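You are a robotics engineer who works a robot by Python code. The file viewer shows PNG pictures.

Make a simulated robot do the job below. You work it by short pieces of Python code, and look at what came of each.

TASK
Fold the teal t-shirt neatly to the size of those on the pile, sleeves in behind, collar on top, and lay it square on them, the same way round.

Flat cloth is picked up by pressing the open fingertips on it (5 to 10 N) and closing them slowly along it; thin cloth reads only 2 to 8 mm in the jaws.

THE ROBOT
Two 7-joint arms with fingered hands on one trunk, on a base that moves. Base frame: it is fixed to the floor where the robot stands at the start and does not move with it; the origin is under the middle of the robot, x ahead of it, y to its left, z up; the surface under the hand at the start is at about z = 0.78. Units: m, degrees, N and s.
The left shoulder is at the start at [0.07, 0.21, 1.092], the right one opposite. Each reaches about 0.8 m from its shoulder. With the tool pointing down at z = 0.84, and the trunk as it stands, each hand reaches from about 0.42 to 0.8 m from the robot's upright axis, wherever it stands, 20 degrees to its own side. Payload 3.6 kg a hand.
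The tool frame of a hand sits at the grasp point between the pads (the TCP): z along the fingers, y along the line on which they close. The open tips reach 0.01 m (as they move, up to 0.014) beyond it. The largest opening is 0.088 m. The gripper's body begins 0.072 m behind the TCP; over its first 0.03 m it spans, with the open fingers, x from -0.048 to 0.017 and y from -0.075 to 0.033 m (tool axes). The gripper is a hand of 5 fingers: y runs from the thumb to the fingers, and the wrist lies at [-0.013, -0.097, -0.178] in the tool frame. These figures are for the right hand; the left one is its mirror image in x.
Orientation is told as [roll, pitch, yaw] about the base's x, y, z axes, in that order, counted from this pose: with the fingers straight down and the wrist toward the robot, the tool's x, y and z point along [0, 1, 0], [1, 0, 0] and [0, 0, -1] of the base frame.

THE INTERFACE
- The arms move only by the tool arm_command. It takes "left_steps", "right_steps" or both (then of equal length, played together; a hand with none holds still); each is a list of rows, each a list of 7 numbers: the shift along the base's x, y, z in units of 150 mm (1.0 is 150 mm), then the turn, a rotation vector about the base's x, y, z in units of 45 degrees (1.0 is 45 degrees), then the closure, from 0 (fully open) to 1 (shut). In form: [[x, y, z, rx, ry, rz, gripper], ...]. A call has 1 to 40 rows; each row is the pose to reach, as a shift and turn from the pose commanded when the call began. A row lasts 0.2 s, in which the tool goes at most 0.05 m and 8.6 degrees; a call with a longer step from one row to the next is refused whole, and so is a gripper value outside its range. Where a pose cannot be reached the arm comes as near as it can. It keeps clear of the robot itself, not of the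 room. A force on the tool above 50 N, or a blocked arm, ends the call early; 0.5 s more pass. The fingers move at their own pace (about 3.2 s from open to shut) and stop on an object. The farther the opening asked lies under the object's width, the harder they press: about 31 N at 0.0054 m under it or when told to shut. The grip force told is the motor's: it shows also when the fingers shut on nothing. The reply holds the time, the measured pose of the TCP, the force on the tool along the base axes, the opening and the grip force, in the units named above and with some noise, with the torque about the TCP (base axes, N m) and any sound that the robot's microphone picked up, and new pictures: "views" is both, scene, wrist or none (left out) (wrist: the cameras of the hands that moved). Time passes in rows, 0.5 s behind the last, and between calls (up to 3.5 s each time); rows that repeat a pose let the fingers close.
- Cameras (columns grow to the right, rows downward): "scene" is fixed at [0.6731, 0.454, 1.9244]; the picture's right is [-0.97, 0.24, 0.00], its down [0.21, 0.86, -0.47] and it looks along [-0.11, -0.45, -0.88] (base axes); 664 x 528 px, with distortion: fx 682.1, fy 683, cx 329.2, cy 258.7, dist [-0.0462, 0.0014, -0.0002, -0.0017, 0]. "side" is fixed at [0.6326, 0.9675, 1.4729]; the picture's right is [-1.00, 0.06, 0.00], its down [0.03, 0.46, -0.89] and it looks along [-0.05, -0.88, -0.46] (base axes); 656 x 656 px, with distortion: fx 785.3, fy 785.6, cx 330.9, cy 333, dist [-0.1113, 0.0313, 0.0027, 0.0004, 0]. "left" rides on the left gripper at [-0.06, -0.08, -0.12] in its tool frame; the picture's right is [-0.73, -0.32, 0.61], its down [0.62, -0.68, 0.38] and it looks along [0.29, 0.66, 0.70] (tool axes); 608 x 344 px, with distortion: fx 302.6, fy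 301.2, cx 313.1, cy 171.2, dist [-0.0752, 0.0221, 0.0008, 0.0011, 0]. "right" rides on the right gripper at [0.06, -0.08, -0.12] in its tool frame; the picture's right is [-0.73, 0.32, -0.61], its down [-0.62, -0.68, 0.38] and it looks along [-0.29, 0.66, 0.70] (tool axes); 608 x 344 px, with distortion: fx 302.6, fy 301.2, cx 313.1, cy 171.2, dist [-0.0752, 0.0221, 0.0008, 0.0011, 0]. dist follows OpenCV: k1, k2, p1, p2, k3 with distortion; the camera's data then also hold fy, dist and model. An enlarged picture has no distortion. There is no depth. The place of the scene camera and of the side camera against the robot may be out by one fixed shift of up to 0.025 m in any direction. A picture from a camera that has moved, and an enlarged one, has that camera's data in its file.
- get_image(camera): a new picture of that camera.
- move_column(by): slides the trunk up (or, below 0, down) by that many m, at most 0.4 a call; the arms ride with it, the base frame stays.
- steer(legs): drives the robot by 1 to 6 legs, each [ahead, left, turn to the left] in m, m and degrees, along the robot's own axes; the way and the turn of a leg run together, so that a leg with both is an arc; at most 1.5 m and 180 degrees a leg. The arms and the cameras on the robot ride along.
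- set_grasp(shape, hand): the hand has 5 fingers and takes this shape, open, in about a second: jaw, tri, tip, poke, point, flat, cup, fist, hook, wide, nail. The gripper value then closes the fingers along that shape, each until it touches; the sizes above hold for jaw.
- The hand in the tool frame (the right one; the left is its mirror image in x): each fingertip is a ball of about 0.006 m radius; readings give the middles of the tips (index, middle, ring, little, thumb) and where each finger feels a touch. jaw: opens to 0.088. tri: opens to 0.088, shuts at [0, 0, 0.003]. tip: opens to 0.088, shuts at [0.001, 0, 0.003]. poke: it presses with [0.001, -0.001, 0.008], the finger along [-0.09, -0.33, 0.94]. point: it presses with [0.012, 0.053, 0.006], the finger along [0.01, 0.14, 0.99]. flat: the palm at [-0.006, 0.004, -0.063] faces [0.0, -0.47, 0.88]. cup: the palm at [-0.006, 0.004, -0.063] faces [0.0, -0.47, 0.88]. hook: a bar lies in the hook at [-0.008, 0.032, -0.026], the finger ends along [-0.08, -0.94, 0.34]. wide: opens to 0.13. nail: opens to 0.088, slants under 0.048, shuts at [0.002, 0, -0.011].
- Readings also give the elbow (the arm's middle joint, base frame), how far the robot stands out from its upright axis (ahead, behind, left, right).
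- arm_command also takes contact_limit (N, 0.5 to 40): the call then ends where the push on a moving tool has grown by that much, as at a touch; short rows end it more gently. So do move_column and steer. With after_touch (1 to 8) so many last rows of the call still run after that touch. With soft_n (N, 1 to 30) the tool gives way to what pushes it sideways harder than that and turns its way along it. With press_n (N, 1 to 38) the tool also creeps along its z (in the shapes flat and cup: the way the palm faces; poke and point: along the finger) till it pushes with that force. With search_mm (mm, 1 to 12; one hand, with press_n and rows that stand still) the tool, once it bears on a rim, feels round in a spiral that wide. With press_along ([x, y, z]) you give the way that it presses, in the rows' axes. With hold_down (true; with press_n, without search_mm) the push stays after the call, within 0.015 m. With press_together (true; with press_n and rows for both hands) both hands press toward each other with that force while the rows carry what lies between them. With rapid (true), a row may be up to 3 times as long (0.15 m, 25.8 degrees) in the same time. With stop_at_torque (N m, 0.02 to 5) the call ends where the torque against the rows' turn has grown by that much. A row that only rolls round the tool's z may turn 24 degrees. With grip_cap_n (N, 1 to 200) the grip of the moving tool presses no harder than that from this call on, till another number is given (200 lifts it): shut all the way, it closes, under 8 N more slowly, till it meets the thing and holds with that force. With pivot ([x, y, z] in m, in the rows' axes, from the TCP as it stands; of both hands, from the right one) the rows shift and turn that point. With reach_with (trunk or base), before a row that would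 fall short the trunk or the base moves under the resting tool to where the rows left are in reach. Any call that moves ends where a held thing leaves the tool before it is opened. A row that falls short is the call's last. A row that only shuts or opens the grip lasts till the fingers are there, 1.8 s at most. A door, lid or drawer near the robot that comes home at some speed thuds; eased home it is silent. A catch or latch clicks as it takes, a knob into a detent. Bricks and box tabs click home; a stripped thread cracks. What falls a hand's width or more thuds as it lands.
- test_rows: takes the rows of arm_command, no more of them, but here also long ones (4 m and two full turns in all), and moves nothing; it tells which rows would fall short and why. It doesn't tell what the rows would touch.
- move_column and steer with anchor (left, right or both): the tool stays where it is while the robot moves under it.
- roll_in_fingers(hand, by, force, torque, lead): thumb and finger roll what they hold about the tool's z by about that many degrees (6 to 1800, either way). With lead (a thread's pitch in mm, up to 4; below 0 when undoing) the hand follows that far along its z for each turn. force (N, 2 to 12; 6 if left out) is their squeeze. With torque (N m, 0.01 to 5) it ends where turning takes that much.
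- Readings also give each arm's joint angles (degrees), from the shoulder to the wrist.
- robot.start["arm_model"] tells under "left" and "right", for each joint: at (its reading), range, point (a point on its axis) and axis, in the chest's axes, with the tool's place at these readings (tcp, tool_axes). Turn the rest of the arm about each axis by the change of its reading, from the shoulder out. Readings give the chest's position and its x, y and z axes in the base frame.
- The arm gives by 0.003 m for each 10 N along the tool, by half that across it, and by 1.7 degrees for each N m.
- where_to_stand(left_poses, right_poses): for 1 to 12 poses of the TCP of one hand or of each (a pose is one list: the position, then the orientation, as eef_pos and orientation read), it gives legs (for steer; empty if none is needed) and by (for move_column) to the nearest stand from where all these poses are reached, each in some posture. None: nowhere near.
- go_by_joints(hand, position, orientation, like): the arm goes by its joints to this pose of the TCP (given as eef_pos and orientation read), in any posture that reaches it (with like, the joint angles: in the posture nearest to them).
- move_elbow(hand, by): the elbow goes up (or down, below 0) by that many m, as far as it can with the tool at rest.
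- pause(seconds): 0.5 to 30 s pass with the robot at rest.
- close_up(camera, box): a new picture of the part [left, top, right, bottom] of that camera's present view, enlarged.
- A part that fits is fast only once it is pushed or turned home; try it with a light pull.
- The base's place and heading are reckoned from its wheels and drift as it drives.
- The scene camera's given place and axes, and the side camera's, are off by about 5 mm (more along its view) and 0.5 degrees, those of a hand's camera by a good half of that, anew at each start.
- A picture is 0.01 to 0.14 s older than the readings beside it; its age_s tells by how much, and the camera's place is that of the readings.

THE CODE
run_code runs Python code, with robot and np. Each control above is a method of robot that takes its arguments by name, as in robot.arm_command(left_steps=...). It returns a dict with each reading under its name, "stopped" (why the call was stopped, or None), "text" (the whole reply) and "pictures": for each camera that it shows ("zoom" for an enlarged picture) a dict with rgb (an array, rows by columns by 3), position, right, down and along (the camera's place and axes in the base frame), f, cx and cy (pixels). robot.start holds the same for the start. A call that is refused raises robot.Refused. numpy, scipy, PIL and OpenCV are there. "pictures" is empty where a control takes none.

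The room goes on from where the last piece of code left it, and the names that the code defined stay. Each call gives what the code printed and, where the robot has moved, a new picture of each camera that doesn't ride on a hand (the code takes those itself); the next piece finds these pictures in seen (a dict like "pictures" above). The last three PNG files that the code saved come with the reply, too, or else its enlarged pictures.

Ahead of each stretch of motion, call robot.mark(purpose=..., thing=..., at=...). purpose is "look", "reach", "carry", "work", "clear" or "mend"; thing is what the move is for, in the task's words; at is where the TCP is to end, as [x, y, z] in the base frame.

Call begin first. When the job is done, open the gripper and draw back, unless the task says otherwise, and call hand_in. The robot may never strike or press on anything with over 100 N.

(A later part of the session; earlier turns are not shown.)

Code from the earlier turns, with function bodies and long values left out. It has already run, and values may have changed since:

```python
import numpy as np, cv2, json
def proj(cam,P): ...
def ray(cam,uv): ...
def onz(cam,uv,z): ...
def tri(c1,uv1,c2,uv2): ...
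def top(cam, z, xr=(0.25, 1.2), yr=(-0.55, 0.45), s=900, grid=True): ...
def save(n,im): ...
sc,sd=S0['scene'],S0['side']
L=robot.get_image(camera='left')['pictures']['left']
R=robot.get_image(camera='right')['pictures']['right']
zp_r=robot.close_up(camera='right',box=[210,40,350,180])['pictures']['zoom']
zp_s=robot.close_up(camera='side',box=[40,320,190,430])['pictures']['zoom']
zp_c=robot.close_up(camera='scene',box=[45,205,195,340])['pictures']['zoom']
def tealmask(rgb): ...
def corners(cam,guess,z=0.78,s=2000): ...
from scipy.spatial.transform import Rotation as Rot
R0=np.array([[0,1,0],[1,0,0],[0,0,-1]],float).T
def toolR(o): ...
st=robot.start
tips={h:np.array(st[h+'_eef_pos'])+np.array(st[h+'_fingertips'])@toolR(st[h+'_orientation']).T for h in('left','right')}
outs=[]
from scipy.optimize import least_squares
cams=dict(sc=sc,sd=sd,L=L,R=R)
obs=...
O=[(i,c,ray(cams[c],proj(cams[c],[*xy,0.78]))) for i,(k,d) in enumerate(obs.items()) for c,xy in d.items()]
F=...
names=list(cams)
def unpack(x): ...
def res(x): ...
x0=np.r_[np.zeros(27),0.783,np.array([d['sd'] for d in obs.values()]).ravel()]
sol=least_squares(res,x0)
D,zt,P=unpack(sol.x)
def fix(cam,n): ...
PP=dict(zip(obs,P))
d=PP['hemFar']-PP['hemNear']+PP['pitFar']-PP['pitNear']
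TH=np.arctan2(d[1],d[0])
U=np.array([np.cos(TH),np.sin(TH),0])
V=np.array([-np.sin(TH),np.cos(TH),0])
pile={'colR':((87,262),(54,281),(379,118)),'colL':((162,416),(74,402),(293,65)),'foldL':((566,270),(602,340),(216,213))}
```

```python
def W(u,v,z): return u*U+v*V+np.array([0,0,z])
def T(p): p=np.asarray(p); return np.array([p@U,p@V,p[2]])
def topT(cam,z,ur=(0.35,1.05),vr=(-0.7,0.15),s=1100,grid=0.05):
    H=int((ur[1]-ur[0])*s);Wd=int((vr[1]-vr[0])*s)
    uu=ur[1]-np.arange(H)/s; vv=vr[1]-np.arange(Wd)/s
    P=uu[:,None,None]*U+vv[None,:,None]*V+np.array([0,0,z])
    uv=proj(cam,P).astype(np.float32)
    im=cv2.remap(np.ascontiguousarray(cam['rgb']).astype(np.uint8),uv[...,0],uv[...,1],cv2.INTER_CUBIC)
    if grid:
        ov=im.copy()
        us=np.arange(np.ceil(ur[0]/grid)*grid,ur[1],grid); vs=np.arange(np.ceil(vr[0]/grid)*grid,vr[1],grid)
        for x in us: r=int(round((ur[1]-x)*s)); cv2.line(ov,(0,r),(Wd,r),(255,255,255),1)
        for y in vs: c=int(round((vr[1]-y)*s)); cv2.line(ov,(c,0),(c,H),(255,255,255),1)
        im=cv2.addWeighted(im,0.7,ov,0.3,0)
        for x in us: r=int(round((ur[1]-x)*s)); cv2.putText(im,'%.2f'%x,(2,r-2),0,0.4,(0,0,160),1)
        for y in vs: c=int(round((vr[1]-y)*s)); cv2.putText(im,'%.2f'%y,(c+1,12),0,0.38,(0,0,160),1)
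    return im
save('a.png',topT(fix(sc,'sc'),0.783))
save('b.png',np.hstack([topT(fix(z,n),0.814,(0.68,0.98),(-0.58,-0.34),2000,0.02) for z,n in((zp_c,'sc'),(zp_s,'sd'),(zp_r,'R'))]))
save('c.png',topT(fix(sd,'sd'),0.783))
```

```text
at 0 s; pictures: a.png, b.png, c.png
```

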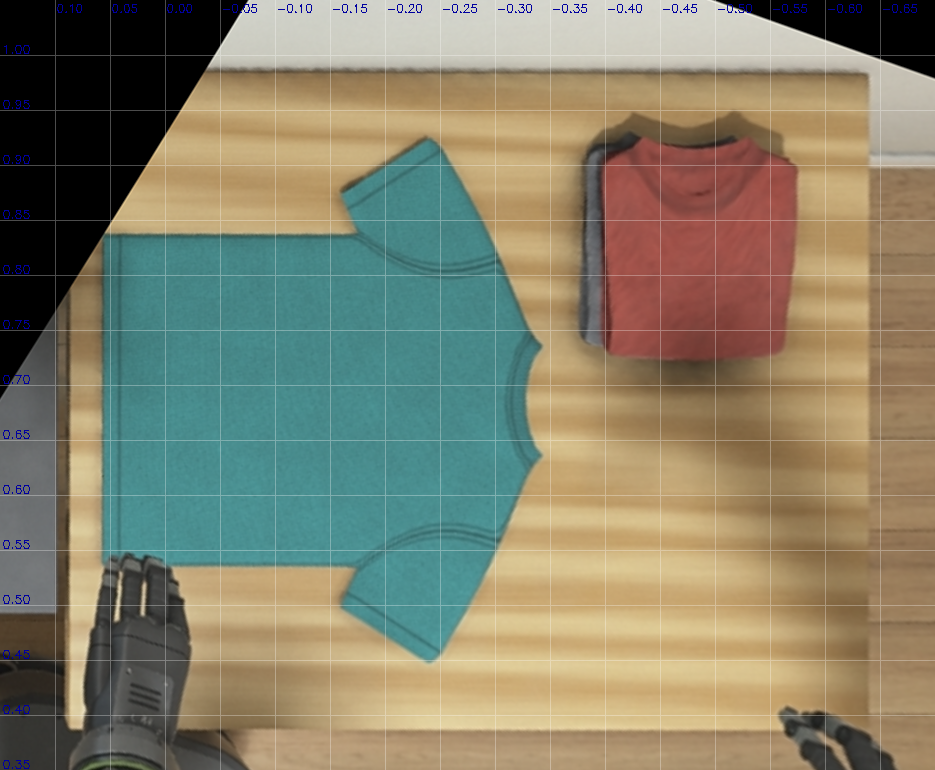

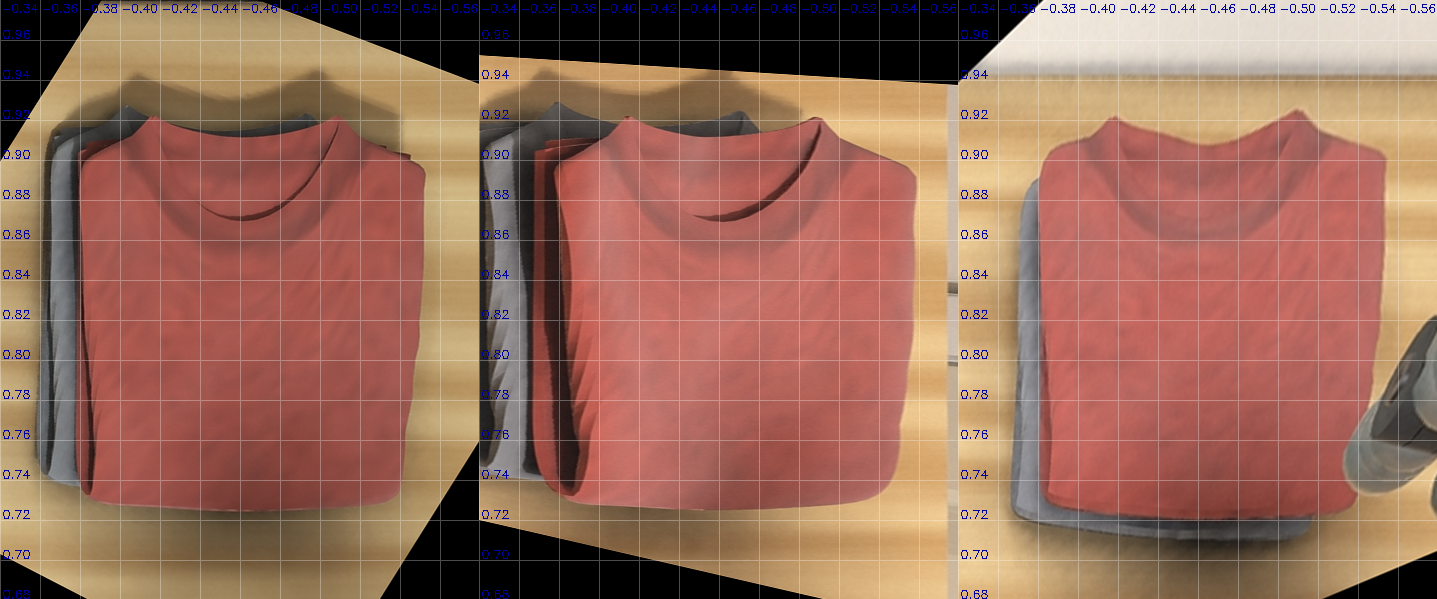

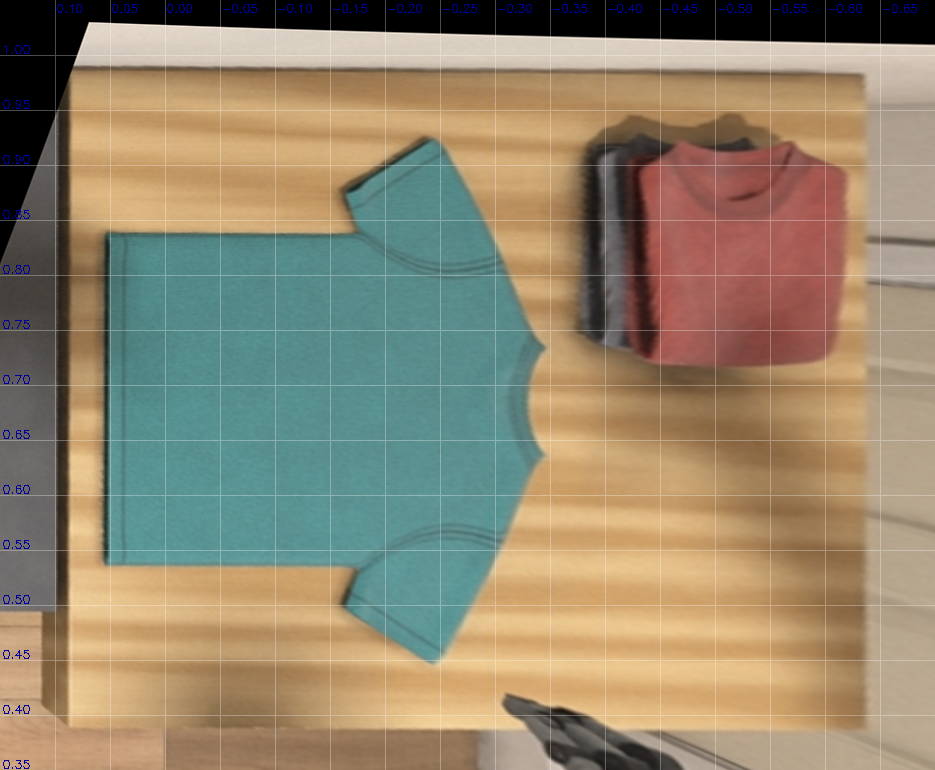

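```python
AM=robot.start['arm_model']
def fk(h,q,full=False):
    m=AM[h]; Rr=np.eye(3); t=np.zeros(3); pts=[];axs=[]
    for a,p,q0,qq in zip(m['axis'],m['point'],m['at'],q):
        a=np.array(a)/np.linalg.norm(a);p=np.array(p)
        pts.append(Rr@p+t);axs.append(Rr@a)
        Ri=Rot.from_rotvec(a*np.radians(qq-q0)).as_matrix()
        t=Rr@(p-Ri@p)+t; Rr=Rr@Ri
    P=Rr@np.array(m['tcp'])+t; Rt=Rr@np.array(m['tool_axes']).T
    return (P,Rt,np.array(pts),np.array(axs)) if full else (P,Rt)
def ik(h,P,Rt,q0=None,it=60):
    m=AM[h]; rg=np.array(m['range']); q=np.array(m['at'] if q0 is None else q0,float); mid=rg.mean(1); half=(rg[:,1]-rg[:,0])/2
    for i in range(it):
        p,r,pts,axs=fk(h,q,True)
        e=np.r_[P-p,0.3*Rot.from_matrix(Rt@r.T).as_rotvec()]
        J=np.vstack([np.cross(axs,p-pts).T,0.3*axs.T])
        w=np.ones(7)
        for _ in range(3):
            Jw=J*w; Ji=Jw.T@np.linalg.inv(Jw@Jw.T+1e-4*np.eye(6))
            g=-0.15*((q-mid)/half)**5*(i<it-10)
            dq=w*(Ji@e+(np.eye(7)-Ji@Jw)@g)
            bad=((q<=rg[:,0])&(dq<0))|((q>=rg[:,1])&(dq>0))
            if not bad.any(): break
            w[bad]=0
        q=np.clip(q+np.degrees(dq)*min(1,0.3/(np.abs(dq).max()+1e-9)),rg[:,0],rg[:,1])
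    p,r,pts,_=fk(h,q,True)
    return q,np.linalg.norm(P-p),np.degrees(Rot.from_matrix(Rt@r.T).magnitude()),pts
for dz in (0.1,0,-0.1):
  for yaw in (0,30):
    s=''
    for x in (0.3,0.35,0.4,0.45,0.5,0.6,0.7,0.75,0.8,0.85):
        q,ep,er,pts=ik('right',np.array([x,-0.135,0.79-1.092-dz]),toolR([0,0,yaw]))
        rg=np.array(AM['right']['range']); mg=np.min(np.minimum(q-rg[:,0],rg[:,1]-q))
        s+=' %.2f:%s'%(x,'%d'%mg if ep<0.002 and er<1 else 'X')
    print(dz,yaw,s)
save('a.png',topT(fix(sc,'sc'),0.25,(-0.4,0.7),(-0.6,0.5),700,0.1))
z=robot.close_up(camera='scene',box=[400,60,664,528])
```

```text
0.1 0  0.30:3 0.35:0 0.40:5 0.45:11 0.50:16 0.60:27 0.70:35 0.75:X 0.80:X 0.85:X
0.1 30  0.30:6 0.35:13 0.40:21 0.45:31 0.50:38 0.60:44 0.70:17 0.75:X 0.80:X 0.85:X
0 0  0.30:X 0.35:X 0.40:1 0.45:7 0.50:12 0.60:20 0.70:28 0.75:9 0.80:X 0.85:X
0 30  0.30:X 0.35:0 0.40:9 0.45:19 0.50:29 0.60:34 0.70:35 0.75:X 0.80:X 0.85:X
-0.1 0  0.30:X 0.35:X 0.40:1 0.45:8 0.50:11 0.60:16 0.70:21 0.75:25 0.80:X 0.85:X
-0.1 30  0.30:X 0.35:X 0.40:3 0.45:14 0.50:23 0.60:27 0.70:27 0.75:X 0.80:X 0.85:X
at 0 s; pictures: a.png
```

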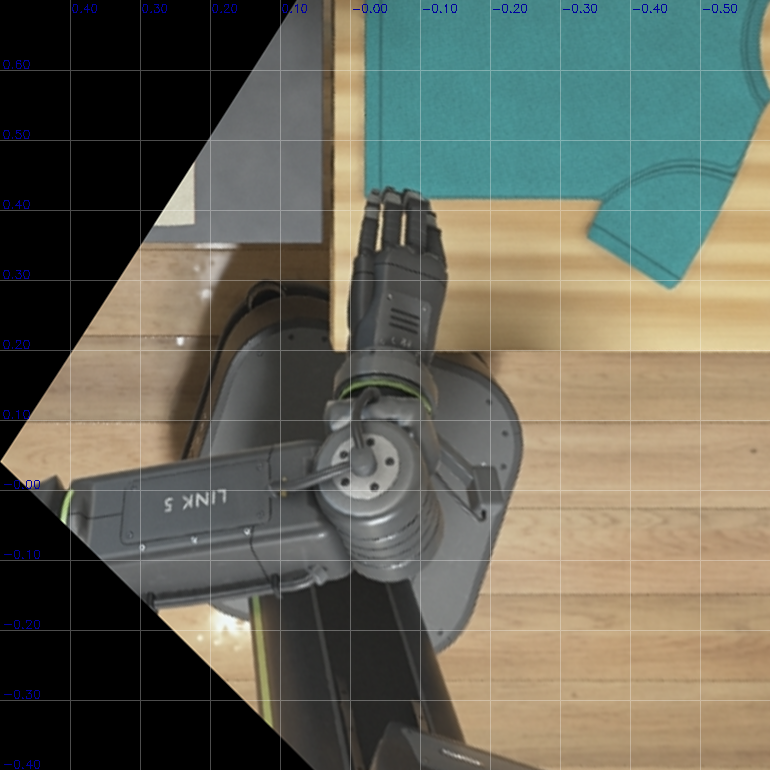

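```python
THd=np.degrees(TH)
RT=Rot.from_euler('z',TH).as_matrix()
def RR(yaw=0,tv=0,tu=0):
    # tool orientation in table axes: yaw about z, then tilt about v (tv>0: fingers point toward -u), then about u (tu>0: fingers point toward +v)
    return RT@Rot.from_euler('x',tu,degrees=True).as_matrix()@Rot.from_euler('y',tv,degrees=True).as_matrix()@Rot.from_euler('z',yaw,degrees=True).as_matrix()@R0
def chk(h,stand,poses,dz=0,hd=0):
    Rb=Rot.from_euler('z',TH+np.radians(hd)).as_matrix(); o=W(stand[0],stand[1],1.092+dz); q=None
    rg=np.array(AM[h]['range'])
    for p in poses:
        q,ep,er,pts=ik(h,Rb.T@(W(*p[:3])-o),Rb.T@RR(*p[3:]),q)
        print(h,p,q.round(0),'err %.3f %.1f'%(ep,er),'margin %d'%np.min(np.minimum(q-rg[:,0],rg[:,1]-q)),'elbow',T(Rb@pts[3]+o).round(2),'wrist',T(Rb@pts[5]+o).round(2))
A=(0.04,-0.13);B=(0.16,-0.13)
chk('right',A,[(0.485,-0.228,0.85,0),(0.485,-0.228,0.79,0),(0.6,-0.228,0.87,0),(0.70,-0.228,0.80,0,20)])
chk('left',A,[(0.546,0.025,0.85,-90),(0.546,0.025,0.79,-90),(0.6,0.01,0.84,-90,15),(0.66,0.01,0.80,-90,35)])
chk('right',B,[(0.89,-0.228,0.85,0),(0.89,-0.228,0.79,0),(0.77,-0.228,0.87,0,-20),(0.67,-0.228,0.80,0,-40)])
chk('left',B,[(0.828,0.025,0.85,-90),(0.828,0.025,0.79,-90),(0.828,0.025,0.79,-70),(0.77,0.01,0.84,-90,-15),(0.714,0.01,0.80,-90,-35)])
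chk('right',B,[(0.64,0.03,0.79,90),(0.64,-0.13,0.95,90),(0.64,-0.3,0.80,90),(0.73,0.03,0.79,90),(0.73,-0.13,0.95,90),(0.73,-0.3,0.80,90)])
chk('left',B,[(0.64,0.03,0.79,-90),(0.64,-0.13,0.95,-90),(0.64,-0.3,0.80,-90),(0.73,0.03,0.79,-90),(0.73,-0.13,0.95,-90),(0.73,-0.3,0.80,-90)])
chk('right',B,[(0.687,-0.15,0.79,90),(0.72,-0.3,1.02,60),(0.9,-0.464,1.02,0),(0.9,-0.464,1.02,0,-20),(0.74,-0.464,0.83,0,-45)])
print(tri(fix(sc,'sc'),(441,435),fix(sd,'sd'),(450,550)), T(tri(fix(sc,'sc'),(441,435),fix(sd,'sd'),(450,550))[0]))
```

```text
right (0.485, -0.228, 0.85, 0) [ 102.   39. -117.  130.   46.  -74.  103.] err 0.000 0.0 margin 7 elbow [ 0.36 -0.51  1.13] wrist [ 0.39 -0.24  1.03]
right (0.485, -0.228, 0.79, 0) [  87.   39. -113.  126.   34.  -75.  101.] err 0.000 0.0 margin 5 elbow [ 0.36 -0.51  1.07] wrist [ 0.39 -0.24  0.97]
right (0.6, -0.228, 0.87, 0) [  96.   35. -106.  105.   54.  -67.   81.] err 0.000 0.0 margin 14 elbow [ 0.37 -0.49  1.11] wrist [ 0.5  -0.24  1.05]
right (0.7, -0.228, 0.8, 0, 20) [ 82.  11. -95.  42.  80. -66.  35.] err 0.000 0.0 margin 14 elbow [ 0.41 -0.37  1.05] wrist [ 0.67 -0.24  1.  ]
left (0.546, 0.025, 0.85, -90) [ 78.  50. -84.  92. 112. -63. -56.] err 0.000 0.0 margin 17 elbow [0.32 0.29 1.05] wrist [0.56 0.12 1.03]
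left (0.546, 0.025, 0.79, -90) [ 68.  48. -81.  88. 107. -61. -60.] err 0.000 0.0 margin 20 elbow [0.32 0.29 1.01] wrist [0.56 0.12 0.97]
left (0.6, 0.01, 0.84, -90, 15) [ 81.  29. -90.  55. 126. -80. -66.] err 0.000 0.0 margin 1 elbow [0.39 0.2  1.05] wrist [0.66 0.11 1.01]
left (0.66, 0.01, 0.8, -90, 35) [  87.   15. -127.   34.  164.  -81.  -74.] err 0.058 11.2 margin 0 elbow [0.41 0.14 1.06] wrist [0.68 0.1  0.96]
right (0.89, -0.228, 0.85, 0) [ 82.  11. -88.  43.  61. -55.  40.] err 0.000 0.0 margin 25 elbow [ 0.53 -0.37  1.05] wrist [ 0.79 -0.24  1.03]
right (0.89, -0.228, 0.79, 0) [ 74.   7. -80.  35.  53. -50.  37.] err 0.000 0.0 margin 29 elbow [ 0.53 -0.35  1.02] wrist [ 0.79 -0.24  0.97]
right (0.77, -0.228, 0.87, 0, -20) [ 77.  36. -89. 104.  22. -69.  82.] err 0.000 0.0 margin 11 elbow [ 0.48 -0.5   1.03] wrist [ 0.62 -0.24  1.  ]
right (0.67, -0.228, 0.8, 0, -40) [ 15.  31. -50. 120. -36. -63.  68.] err 0.000 0.0 margin 17 elbow [ 0.32 -0.48  0.83] wrist [ 0.48 -0.24  0.87]
left (0.828, 0.025, 0.85, -90) [ 83.   8. -80.   9. 118. -81. -93.] err 0.003 4.4 margin 0 elbow [0.53 0.09 1.06] wrist [0.82 0.12 1.03]
left (0.828, 0.025, 0.79, -90) [ 77.   8. -74.   9. 112. -81. -96.] err 0.025 0.7 margin 0 elbow [0.53 0.09 1.03] wrist [0.81 0.12 0.97]
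left (0.828, 0.025, 0.79, -70) [ 77.   5. -54.   2.  92. -71. -83.] err 0.003 0.4 margin 0 elbow [0.53 0.08 1.04] wrist [0.81 0.12 0.97]
left (0.77, 0.01, 0.84, -90, -15) [  81.    4.  -55.    2.   94.  -81. -105.] err 0.058 7.4 margin 0 elbow [0.53 0.08 1.06] wrist [0.82 0.11 1.01]
left (0.714, 0.01, 0.8, -90, -35) [  72.    7.  -36.    2.   88.  -72. -128.] err 0.131 15.8 margin 0 elbow [0.53 0.1  1.02] wrist [0.8  0.14 0.92]
right (0.64, 0.03, 0.79, 90) [ 71.   3. -87.  71.  88. -52. -28.] err 0.000 0.0 margin 25 elbow [ 0.52 -0.33  1.  ] wrist [ 0.65 -0.07  0.97]
right (0.64, -0.13, 0.95, 90) [ 91.  32. -86.  96. 109. -62. -29.] err 0.000 0.0 margin 19 elbow [ 0.5  -0.48  1.1 ] wrist [ 0.65 -0.23  1.13]
right (0.64, -0.3, 0.8, 90) [ 68.  53. -81.  96. 107. -60. -58.] err 0.000 0.0 margin 21 elbow [ 0.42 -0.57  1.02] wrist [ 0.65 -0.4   0.98]
right (0.73, 0.03, 0.79, 90) [ 73. -16. -74.  24.  97. -62. -61.] err 0.000 0.0 margin 7 elbow [ 0.5  -0.23  1.01] wrist [ 0.74 -0.07  0.97]
right (0.73, -0.13, 0.95, 90) [ 91.  20. -85.  68. 115. -69. -46.] err 0.000 0.0 margin 12 elbow [ 0.52 -0.42  1.1 ] wrist [ 0.74 -0.23  1.13]
right (0.73, -0.3, 0.8, 90) [ 73.  38. -81.  67. 113. -68. -71.] err 0.000 0.0 margin 13 elbow [ 0.48 -0.51  1.02] wrist [ 0.74 -0.4   0.98]
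left (0.64, 0.03, 0.79, -90) [ 68.  52. -83.  95. 107. -58. -58.] err 0.000 0.0 margin 22 elbow [0.43 0.3  1.02] wrist [0.65 0.13 0.97]
left (0.64, -0.13, 0.95, -90) [ 91.  32. -86.  97. 109. -62. -29.] err 0.000 0.0 margin 19 elbow [0.5  0.22 1.1 ] wrist [ 0.65 -0.03  1.13]
left (0.64, -0.3, 0.8, -90) [ 72.   1. -86.  70.  88. -53. -27.] err 0.000 0.0 margin 24 elbow [0.52 0.06 1.  ] wrist [ 0.65 -0.2   0.98]
left (0.73, 0.03, 0.79, -90) [ 71.  37. -80.  66. 112. -67. -71.] err 0.000 0.0 margin 14 elbow [0.48 0.24 1.01] wrist [0.74 0.13 0.97]
left (0.73, -0.13, 0.95, -90) [ 91.  20. -85.  68. 115. -69. -46.] err 0.000 0.0 margin 12 elbow [0.52 0.16 1.1 ] wrist [ 0.74 -0.03  1.13]
left (0.73, -0.3, 0.8, -90) [ 74. -19. -74.  19.  98. -62. -62.] err 0.000 0.0 margin 3 elbow [ 0.5  -0.05  1.03] wrist [ 0.74 -0.2   0.98]
right (0.687, -0.15, 0.79, 90) [ 71.  27. -83.  79. 100. -57. -47.] err 0.000 0.0 margin 23 elbow [ 0.5  -0.46  1.  ] wrist [ 0.7  -0.25  0.97]
right (0.72, -0.3, 1.02, 60) [101.  49. -87.  88. 110. -66. -21.] err 0.000 0.0 margin 14 elbow [ 0.45 -0.55  1.14] wrist [ 0.68 -0.39  1.2 ]
right (0.9, -0.464, 1.02, 0) [ 99.  18. -79.  11.  83. -65.  -8.] err 0.000 0.0 margin 9 elbow [ 0.52 -0.41  1.15] wrist [ 0.8  -0.48  1.2 ]
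right (0.9, -0.464, 1.02, 0, -20) [ 90.  44. -76.  62.  64. -48.  23.] err 0.000 0.0 margin 33 elbow [ 0.47 -0.53  1.1 ] wrist [ 0.75 -0.48  1.15]
right (0.74, -0.464, 0.83, 0, -45) [ 25.  67. -50. 107. -34. -35. 104.] err 0.000 0.0 margin 36 elbow [ 0.3  -0.61  0.97] wrist [ 0.55 -0.48  0.89]
(array([0.43695168, 0.25059391, 0.78088768]), np.float64(0.001636077133438928)) [0.4937262  0.09979237 0.78088768]
at 0 s; pictures: none, as the robot has not moved
```

```python
from scipy.spatial.transform import Slerp
from scipy.interpolate import PchipInterpolator
last=robot.start
def show(r,hands=('left','right')):
    global last; last=r
    print('t',r['time'],'stopped',r['stopped'],'base',r['robot x, y, heading'],'chest',r['chest position'])
    for h in hands:
        Rt=RT.T@toolR(r[h+'_orientation'])@R0.T
        print(h,'uvz',T(r[h+'_eef_pos']).round(4),'ori',Rot.from_matrix(Rt).as_euler('zyx',degrees=True).round(1),'F',T(r[h+'_force']).round(1),'w',r[h+'_grip_width'],'gf',r[h+'_finger_force'],'q',r[h+'_joint angles'])
def drive(u,v,hd=0,**kw):
    x,y,th=last['robot x, y, heading']; th=np.radians(th); tg=W(u,v,0)
    d=Rot.from_euler('z',-th).apply(tg-np.array([x,y,0]))[:2]; a=TH+np.radians(hd)-th
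    M=np.eye(2) if abs(a)<1e-4 else np.array([[np.sin(a),-(1-np.cos(a))],[1-np.cos(a),np.sin(a)]])/a
    l=np.linalg.solve(M,d)
    r=robot.steer(legs=[[float(l[0]),float(l[1]),float(np.degrees(a))]],**kw); show(r); return r
robot.mark(purpose='reach',thing='teal t-shirt',at=W(0.485,-0.228,0.79).tolist())
r=drive(0.04,-0.13); print(r['text'])
```

```text
t 2.1 stopped None base [0.079, -0.1126, 18.8] chest [0.082, -0.1086, 1.0921]
left uvz [0.5329 0.1114 1.0429] ori [ 0.1  0.1 -0. ] F [-0.1  0.4 -0.4] w 0.0877 gf 0.0 q [112.9, 64.6, -91.2, 119.8, 77.7, -81.0, 56.3]
right uvz [ 0.5822 -0.3017  1.1021] ori [ 0.1  0.1 -0.1] F [ 0.3  0.3 -0.7] w 0.0877 gf 0.1 q [121.9, 46.4, -96.4, 103.1, 84.2, -81.0, 57.4]
time: 2.1
left_eef_pos: [0.4705, 0.274, 1.0429]
left_orientation: [0.0, 0.1, 18.5]
left_force: [-0.2, 0.4, -0.4]
left_ft_torque: [-0.03, -0.05, -0.02]
left_grip_width: 0.0877
left_finger_force: 0.0
left_shape: jaw
left_fingertips: [[-0.0042, 0.0487, 0.0022], [0.009, 0.0513, 0.0024], [0.0226, 0.0502, -0.0004], [0.0355, 0.0475, -0.0161], [-0.0004, -0.0497, 0.0014]]
left_joint angles: [112.9, 64.6, -91.2, 119.8, 77.7, -81.0, 56.3]
left_elbow: [0.134, 0.409, 1.153]
right_eef_pos: [0.6477, -0.1024, 1.1021]
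right_orientation: [-0.1, 0.1, 18.5]
right_force: [0.2, 0.4, -0.7]
right_ft_torque: [-0.02, 0.02, -0.02]
right_grip_width: 0.0877
right_finger_force: 0.1
right_shape: jaw
right_fingertips: [[0.0054, 0.048, 0.0023], [-0.0088, 0.0501, 0.0026], [-0.0228, 0.05, 0.0002], [-0.0358, 0.0478, -0.0164], [-0.0012, -0.0494, 0.0006]]
right_joint angles: [121.9, 46.4, -96.4, 103.1, 84.2, -81.0, 57.4]
right_elbow: [0.466, -0.416, 1.212]
trunk travel left (down, up): [-0.628, 0.312]
robot x, y, heading: [0.079, -0.1126, 18.8]
stands out: [0.6, 0.27, 0.54, 0.48]
chest position: [0.082, -0.1086, 1.0921]
chest axes: [[0.9484, 0.3171, -0.0023], [-0.3171, 0.9484, -0.0006], [0.002, 0.0013, 1.0]]
at 2 s; pictures: scene, side
```

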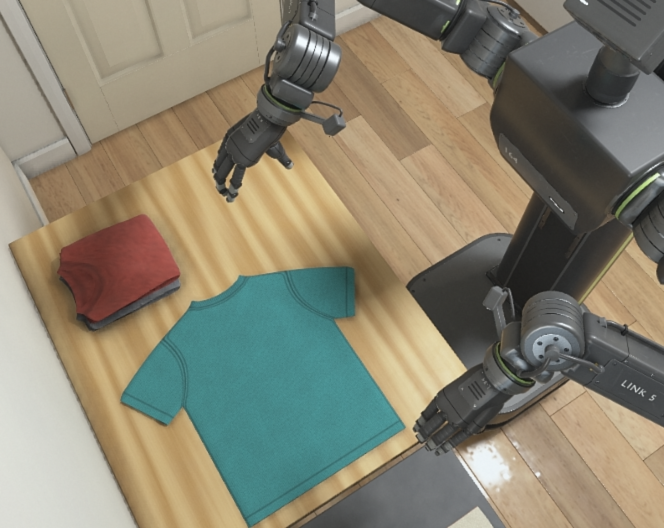

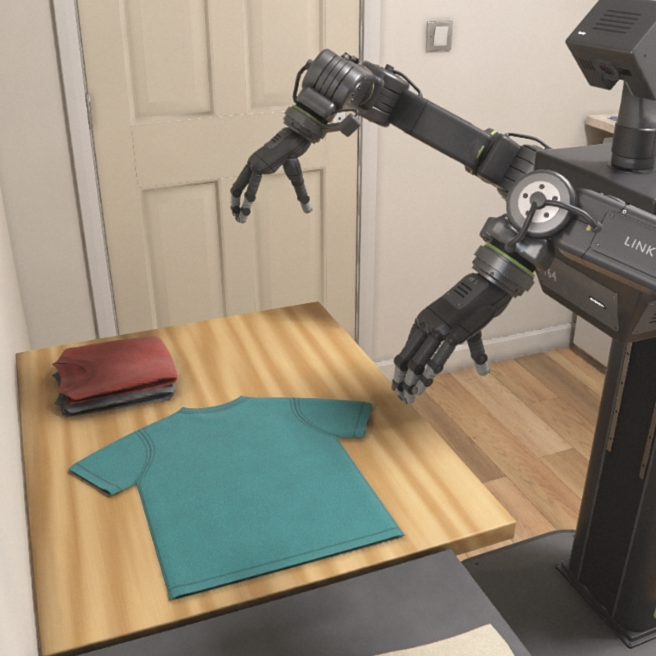

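```python
def pic(n): 
    c=robot.get_image(camera=n)['pictures'][n]
    return fix(c,{'scene':'sc','side':'sd'}[n]) if n in('scene','side') else c
def zoom(n,box):
    c=robot.close_up(camera=n,box=[int(b) for b in box])['pictures']['zoom']
    return fix(c,{'scene':'sc','side':'sd'}[n]) if n in('scene','side') else c
def zoomat(n,p,r):
    c={'scene':fix(sc,'sc'),'side':fix(sd,'sd')}.get(n) or pic(n)
    uv=proj(c,W(*p)); k=r*c['f']/np.linalg.norm(W(*p)-c['position']); H,Wd=c['rgb'].shape[:2]; a=H/Wd
    return zoom(n,[max(0,uv[0]-k),max(0,uv[1]-k*a),min(Wd,uv[0]+k),min(H,uv[1]+k*a)])
for n,c in (('L',L),('R',R)):
    c0=corners(c,None,0.784); print(n,'before',np.c_[c0@U[:2],c0@V[:2]].round(3).tolist())
    c1=corners(pic({'L':'left','R':'right'}[n]),None,0.784); print(n,'now',np.c_[c1@U[:2],c1@V[:2]].round(3).tolist())
cmd={}
def sync(h):
    cmd[h]=dict(p=np.array(last[h+'_eef_pos']),R=toolR(last[h+'_orientation']),g=cmd.get(h,{}).get('g',0.0))
sync('left');sync('right')
def plan(wp,step=0.04,rstep=7.5,ease=True,nmin=2):
    # wp: {hand:[(u,v,z,(yaw,tv,tu),g),...]} same count for both; smooth path from the commanded pose
    S={}
    for h,ws in wp.items():
        P=np.array([cmd[h]['p']]+[W(*w[:3]) for w in ws]); Rs=Rot.from_matrix([cmd[h]['R']]+[RR(*w[3]) for w in ws]); G=np.array([cmd[h]['g']]+[w[4] for w in ws])
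        cost=np.maximum.reduce([np.linalg.norm(np.diff(P,axis=0),axis=1)/step,np.degrees((Rs[1:]*Rs[:-1].inv()).magnitude())/rstep,np.full(len(ws),0.2)])
        S[h]=(P,Rs,G,cost)
    tk=np.r_[0,np.cumsum(np.max([s[3] for s in S.values()],0))]
    n=max(nmin,int(np.ceil(tk[-1])))
    while True:
        s=np.arange(1,n+1)/n
        if ease: s=0.55*s+0.45*(1-np.cos(np.pi*s))/2
        t=np.clip(s*tk[-1],0,tk[-1]); out={}; ok=True
        for h,(P,Rs,G,_) in S.items():
            p=PchipInterpolator(tk,P)(t); rv=PchipInterpolator(tk,(Rs*Rs[0].inv()).as_rotvec())(t); g=np.interp(t,tk,G)
            dp=np.linalg.norm(np.diff(np.vstack([P[0],p]),axis=0),axis=1).max(); rr=Rot.from_rotvec(np.vstack([np.zeros(3),rv])); dr=np.degrees((rr[1:]*rr[:-1].inv()).magnitude()).max()
            ok&=dp<=min(0.049,step*1.25) and dr<=8.4
            out[h+'_steps']=np.c_[(p-P[0])/0.15,np.degrees(rv)/45,np.clip(g,0,1)].round(5).tolist()
        if ok: return out
        n+=1
def play(rows,**kw):
    r=robot.arm_command(**rows,**kw)
    hs=[k[:-6] for k in rows]; show(r,hs)
    for h in hs:
        e=np.array(rows[h+'_steps'][-1]); cmd[h]=dict(p=cmd[h]['p']+0.15*e[:3],R=Rot.from_rotvec(np.radians(45*e[3:6])).as_matrix()@cmd[h]['R'],g=e[6])
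        if r['stopped'] or 'press_n' in kw: sync(h)
        else:
            err=np.array(r[h+'_eef_pos'])-cmd[h]['p']
            if np.linalg.norm(err)>0.003: print('  off',h,T(err).round(4))
    return r
rows=plan({'right':[(0.50,-0.235,0.90,(0,0,0),0.4),(0.485,-0.228,0.815,(0,0,0),0.55)]})
print(len(rows['right_steps'])); print(robot.test_rows(**rows)['text'])
```

```text
L before [[0.921, -0.243], [0.922, -0.234], [0.879, -0.163], [0.87, -0.162], [0.841, -0.174], [0.837, -0.17], [0.835, 0.055], [0.537, 0.057], [0.534, -0.173], [0.528, -0.172], [0.6, -0.316], [0.823, -0.302]]
L now [[0.884, -0.169], [0.873, -0.159], [0.843, -0.171], [0.837, -0.168], [0.834, 0.057], [0.537, 0.058], [0.535, -0.066], [0.71, -0.239]]
R before [[0.934, -0.228], [0.888, -0.151], [0.845, -0.163], [0.844, -0.072], [0.772, -0.012], [0.538, -0.132], [0.536, -0.165], [0.5, -0.151], [0.45, -0.233], [0.502, -0.269], [0.619, -0.321], [0.641, -0.335], [0.664, -0.323], [0.712, -0.322], [0.742, -0.333], [0.922, -0.243]]
R now [[0.838, 0.072], [0.745, 0.072], [0.535, -0.141], [0.533, -0.164], [0.517, -0.158], [0.47, -0.205], [0.496, -0.266], [0.619, -0.321], [0.638, -0.334], [0.658, -0.323], [0.682, -0.319], [0.715, -0.322], [0.737, -0.332], [0.877, -0.265], [0.923, -0.236], [0.928, -0.224], [0.883, -0.149], [0.84, -0.16]]
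8
every row is in reach
right fingertips at the last pose, as now bent (base frame): [[0.577, -0.044, 0.813], [0.582, -0.057, 0.812], [0.586, -0.07, 0.815], [0.589, -0.083, 0.831], [0.484, -0.08, 0.814]]
at 2 s; pictures: scene, side
```

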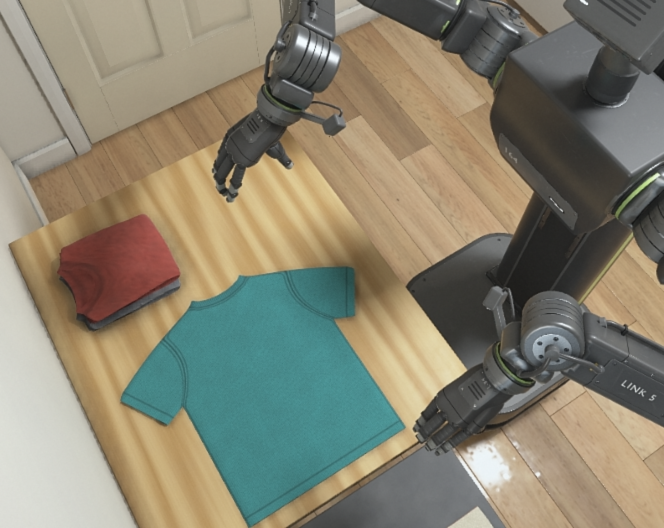

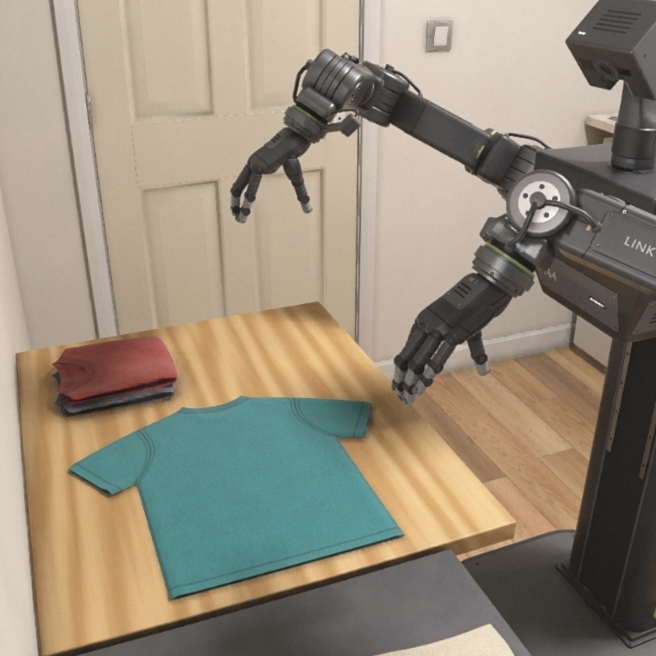

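```python
robot.mark(purpose='reach',thing='near sleeve of the teal t-shirt',at=W(0.487,-0.228,0.79).tolist())
r=play(plan({'right':[(0.50,-0.235,0.90,(0,0,0),0.42),(0.487,-0.228,0.806,(0,0,0),0.55)]},step=0.03))
def tipsT(h): return np.array([T(p) for p in np.array(last[h+'_eef_pos'])+np.array(last[h+'_fingertips'])@toolR(last[h+'_orientation']).T])
print(r['right_fingertips']); print(tipsT('right').round(4))
c=pic('right'); save('r.png',cv2.resize(c['rgb'],None,fx=1.6,fy=1.6)); z=zoomat('side',(0.49,-0.23,0.80),0.09); save('s.png',z['rgb'])
save('t.png',topT(c,0.784,(0.42,0.62),(-0.34,-0.12),3000,0.02))
```

```text
t 5.5 stopped None base [0.079, -0.1126, 18.8] chest [0.0823, -0.1085, 1.0921]
right uvz [ 0.4866 -0.229   0.8063] ori [ 0.1  0.2 -0. ] F [-0.2 -0.2 -0.1] w 0.0391 gf 0.2 q [102.0, 35.0, -126.1, 128.6, 39.1, -69.3, 110.7]
[[0.0052, 0.0258, 0.0028], [-0.0093, 0.0255, 0.0034], [-0.0231, 0.0265, -0.0007], [-0.0361, 0.0279, -0.0107], [0.0007, -0.0262, 0.0028]]
[[ 0.5124 -0.2237  0.8034]
 [ 0.5121 -0.2382  0.8028]
 [ 0.5131 -0.252   0.8069]
 [ 0.5146 -0.265   0.8169]
 [ 0.4604 -0.2283  0.8036]]
at 6 s; pictures: scene, side, r.png, s.png, t.png
```

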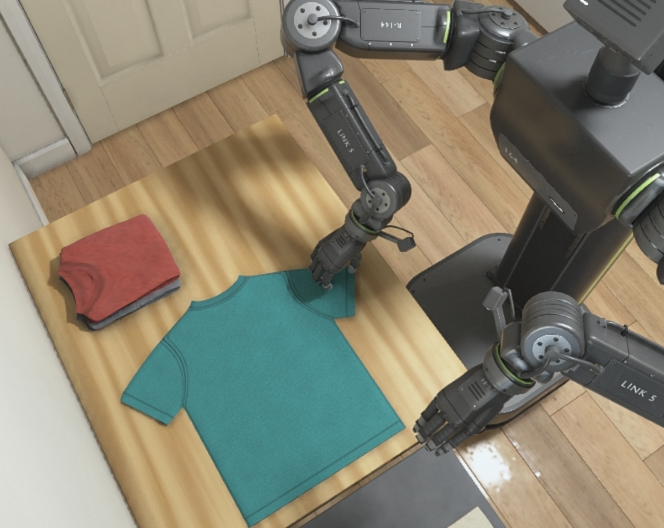

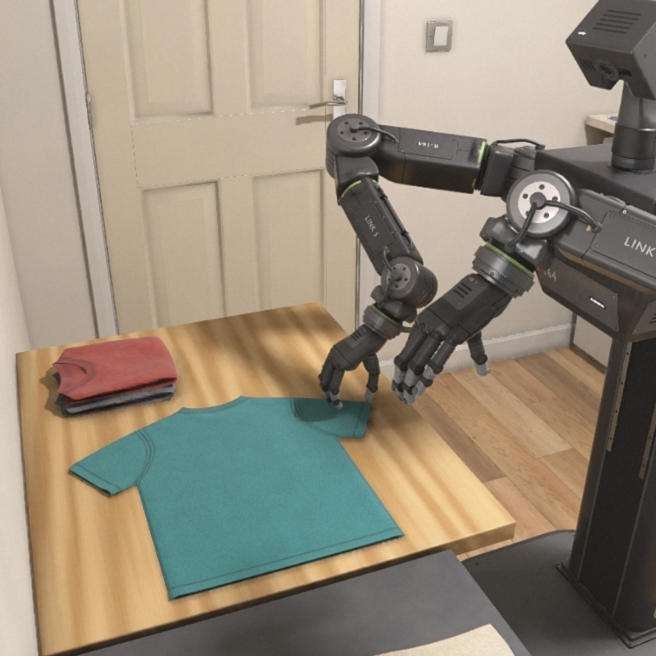

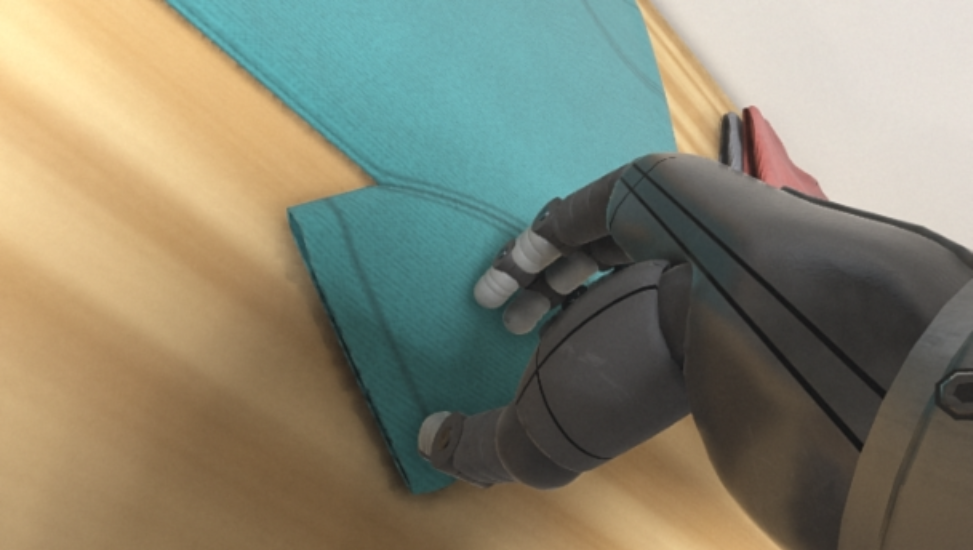

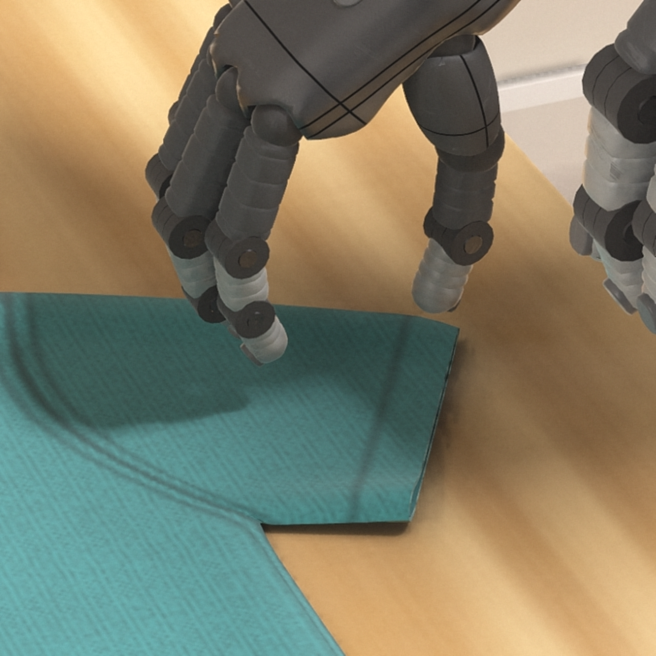

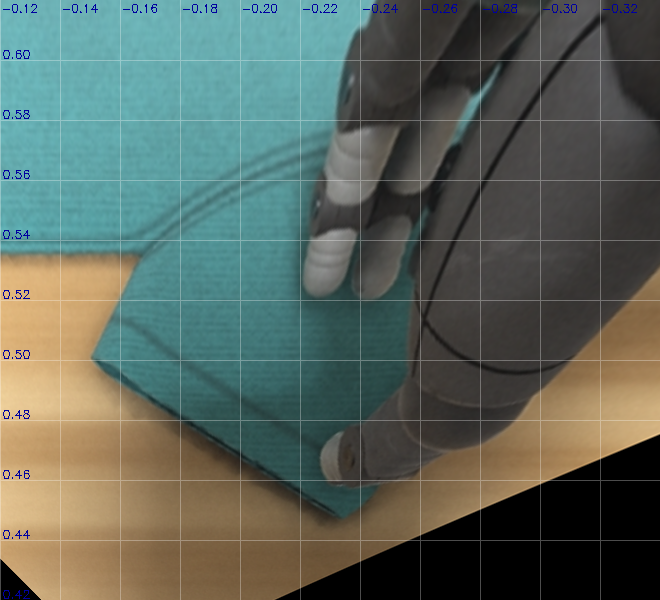

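```python
robot.mark(purpose='reach',thing='near sleeve of the teal t-shirt',at=W(0.505,-0.225,0.79).tolist())
r=play(plan({'right':[(0.486,-0.225,0.783,(0,0,0),0.55)]},step=0.004,ease=False),contact_limit=4)
print(r['text'])
```

```text
t 7.3 stopped stopped in row 6 (right hand): the force on the tool changed by as much as was asked; the commanded pose now lies on the row's line, as far along as the tool got base [0.079, -0.1127, 18.8] chest [0.0822, -0.1084, 1.0923]
right uvz [ 0.486  -0.2269  0.792 ] ori [ 0.1  0.2 -0.1] F [ 0.2 -0.3  0.7] w 0.0394 gf 0.0 q [100.1, 33.8, -127.1, 127.4, 36.8, -69.0, 112.2]
time: 7.3
left_eef_pos: [0.4708, 0.2743, 1.0425]
left_orientation: [0.0, 0.1, 18.5]
left_force: [0.2, 0.5, 0.0]
left_ft_torque: [-0.08, 0.01, -0.04]
left_grip_width: 0.0877
left_finger_force: 0.1
left_shape: jaw
left_fingertips: [[-0.0042, 0.0487, 0.0022], [0.009, 0.0513, 0.0024], [0.0226, 0.0502, -0.0004], [0.0355, 0.0475, -0.0161], [-0.0004, -0.0497, 0.0014]]
left_joint angles: [112.9, 64.5, -91.2, 119.8, 77.7, -81.0, 56.3]
left_elbow: [0.134, 0.409, 1.153]
right_eef_pos: [0.5328, -0.0618, 0.792]
right_orientation: [-0.1, 0.2, 18.5]
right_force: [0.3, -0.2, 0.7]
right_ft_torque: [0.04, 0.03, 0.03]
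right_grip_width: 0.0394
right_finger_force: 0.0
right_shape: jaw
right_fingertips: [[0.0052, 0.0258, 0.0028], [-0.0089, 0.0259, 0.0026], [-0.0231, 0.0265, -0.0007], [-0.0361, 0.0279, -0.0107], [0.0007, -0.0262, 0.0028]]
right_joint angles: [100.1, 33.8, -127.1, 127.4, 36.8, -69.0, 112.2]
right_elbow: [0.514, -0.346, 1.122]
right joints allow a turn about the tool's z of: [100.0, -60.0]
trunk travel left (down, up): [-0.628, 0.312]
robot x, y, heading: [0.079, -0.1127, 18.8]
stands out: [0.56, 0.27, 0.54, 0.44]
chest position: [0.0822, -0.1084, 1.0923]
chest axes: [[0.9483, 0.3172, -0.0025], [-0.3172, 0.9483, -0.0006], [0.0022, 0.0014, 1.0]]
stopped in row 6 (right hand): the force on the tool changed by as much as was asked; the commanded pose now lies on the row's line, as far along as the tool got
at 7 s; pictures: scene, side
```

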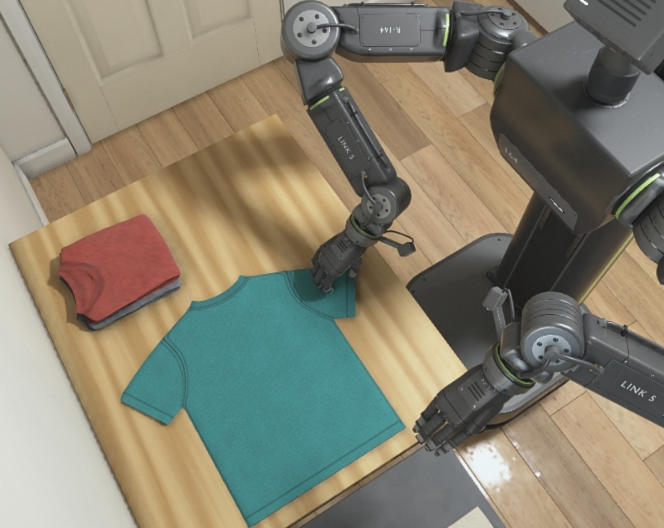

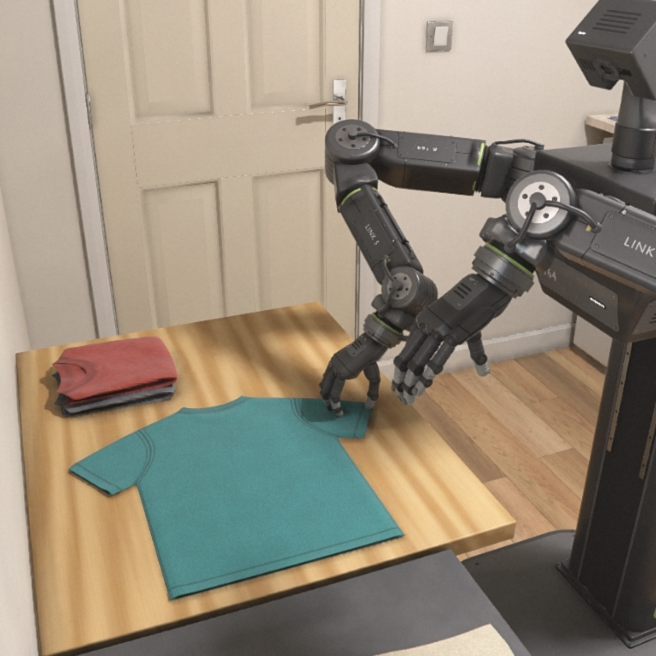

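```python
def pinchrows(h,shift,g0,n=11,pre=4,post=2):
    s=np.r_[np.zeros(pre),np.arange(1,n+1)/n,np.ones(post)]
    d=W(*shift)/0.15
    return [[*(d*k),0,0,0,float(g0+(1-g0)*k)] for k in s]
robot.mark(purpose='work',thing='pinch the near sleeve',at=W(0.504,-0.227,0.79).tolist())
r=play({'right_steps':pinchrows('right',(0.018,0,0),0.55)},press_n=7)
print(r['text'])
c=pic('right'); save('r.png',cv2.resize(c['rgb'],None,fx=1.6,fy=1.6)); z=zoomat('side',(0.50,-0.23,0.80),0.08); save('s.png',z['rgb'])
z=zoom('right',[200,130,400,320]); save('t.png',z['rgb'])
```

```text
t 11.3 stopped None base [0.079, -0.1127, 18.8] chest [0.0811, -0.1087, 1.0924]
right uvz [ 0.5037 -0.2262  0.7901] ori [ 0.1 -0.1  0. ] F [-1.1 -0.8  9.1] w 0.0048 gf 31.3 q [99.5, 33.4, -126.4, 123.6, 37.5, -66.7, 109.8]
time: 11.3
left_eef_pos: [0.4703, 0.2741, 1.0429]
left_orientation: [0.0, 0.1, 18.5]
left_force: [0.5, 0.2, 0.5]
left_mean force: [0.66, 0.34, -0.05]
left_ft_torque: [-0.03, 0.08, -0.03]
left_grip_width: 0.0877
left_finger_force: 0.1
left_shape: jaw
left_fingertips: [[-0.0042, 0.0487, 0.0022], [0.009, 0.0513, 0.0024], [0.0226, 0.0502, -0.0004], [0.0355, 0.0475, -0.0161], [-0.0004, -0.0497, 0.0014]]
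left_joint angles: [112.8, 64.5, -91.3, 119.7, 77.6, -80.9, 56.3]
left_elbow: [0.134, 0.409, 1.153]
right_eef_pos: [0.5494, -0.0556, 0.7901]
right_orientation: [0.0, -0.1, 18.5]
right_force: [-0.8, -1.1, 9.1]
right_mean force: [-1.21, -0.96, 8.14]
right_ft_torque: [0.04, -0.11, 0.01]
right_grip_width: 0.0048
right_finger_force: 31.3
right_shape: jaw
right_fingertips: [[0.0061, 0.0073, 0.0024], [-0.009, 0.0075, 0.0024], [-0.0228, 0.0052, -0.0001], [-0.0349, 0.0058, -0.0111], [-0.0012, 0.0027, -0.0013]]
right_joint angles: [99.5, 33.4, -126.4, 123.6, 37.5, -66.7, 109.8]
right_elbow: [0.514, -0.344, 1.12]
right joints allow a turn about the tool's z of: [100.0, -50.0]
trunk travel left (down, up): [-0.628, 0.312]
robot x, y, heading: [0.079, -0.1127, 18.8]
stands out: [0.56, 0.27, 0.54, 0.43]
chest position: [0.0811, -0.1087, 1.0924]
chest axes: [[0.9484, 0.3171, -0.0015], [-0.3171, 0.9484, -0.0007], [0.0012, 0.0011, 1.0]]
at 11 s; pictures: scene, side, r.png, s.png, t.png
```

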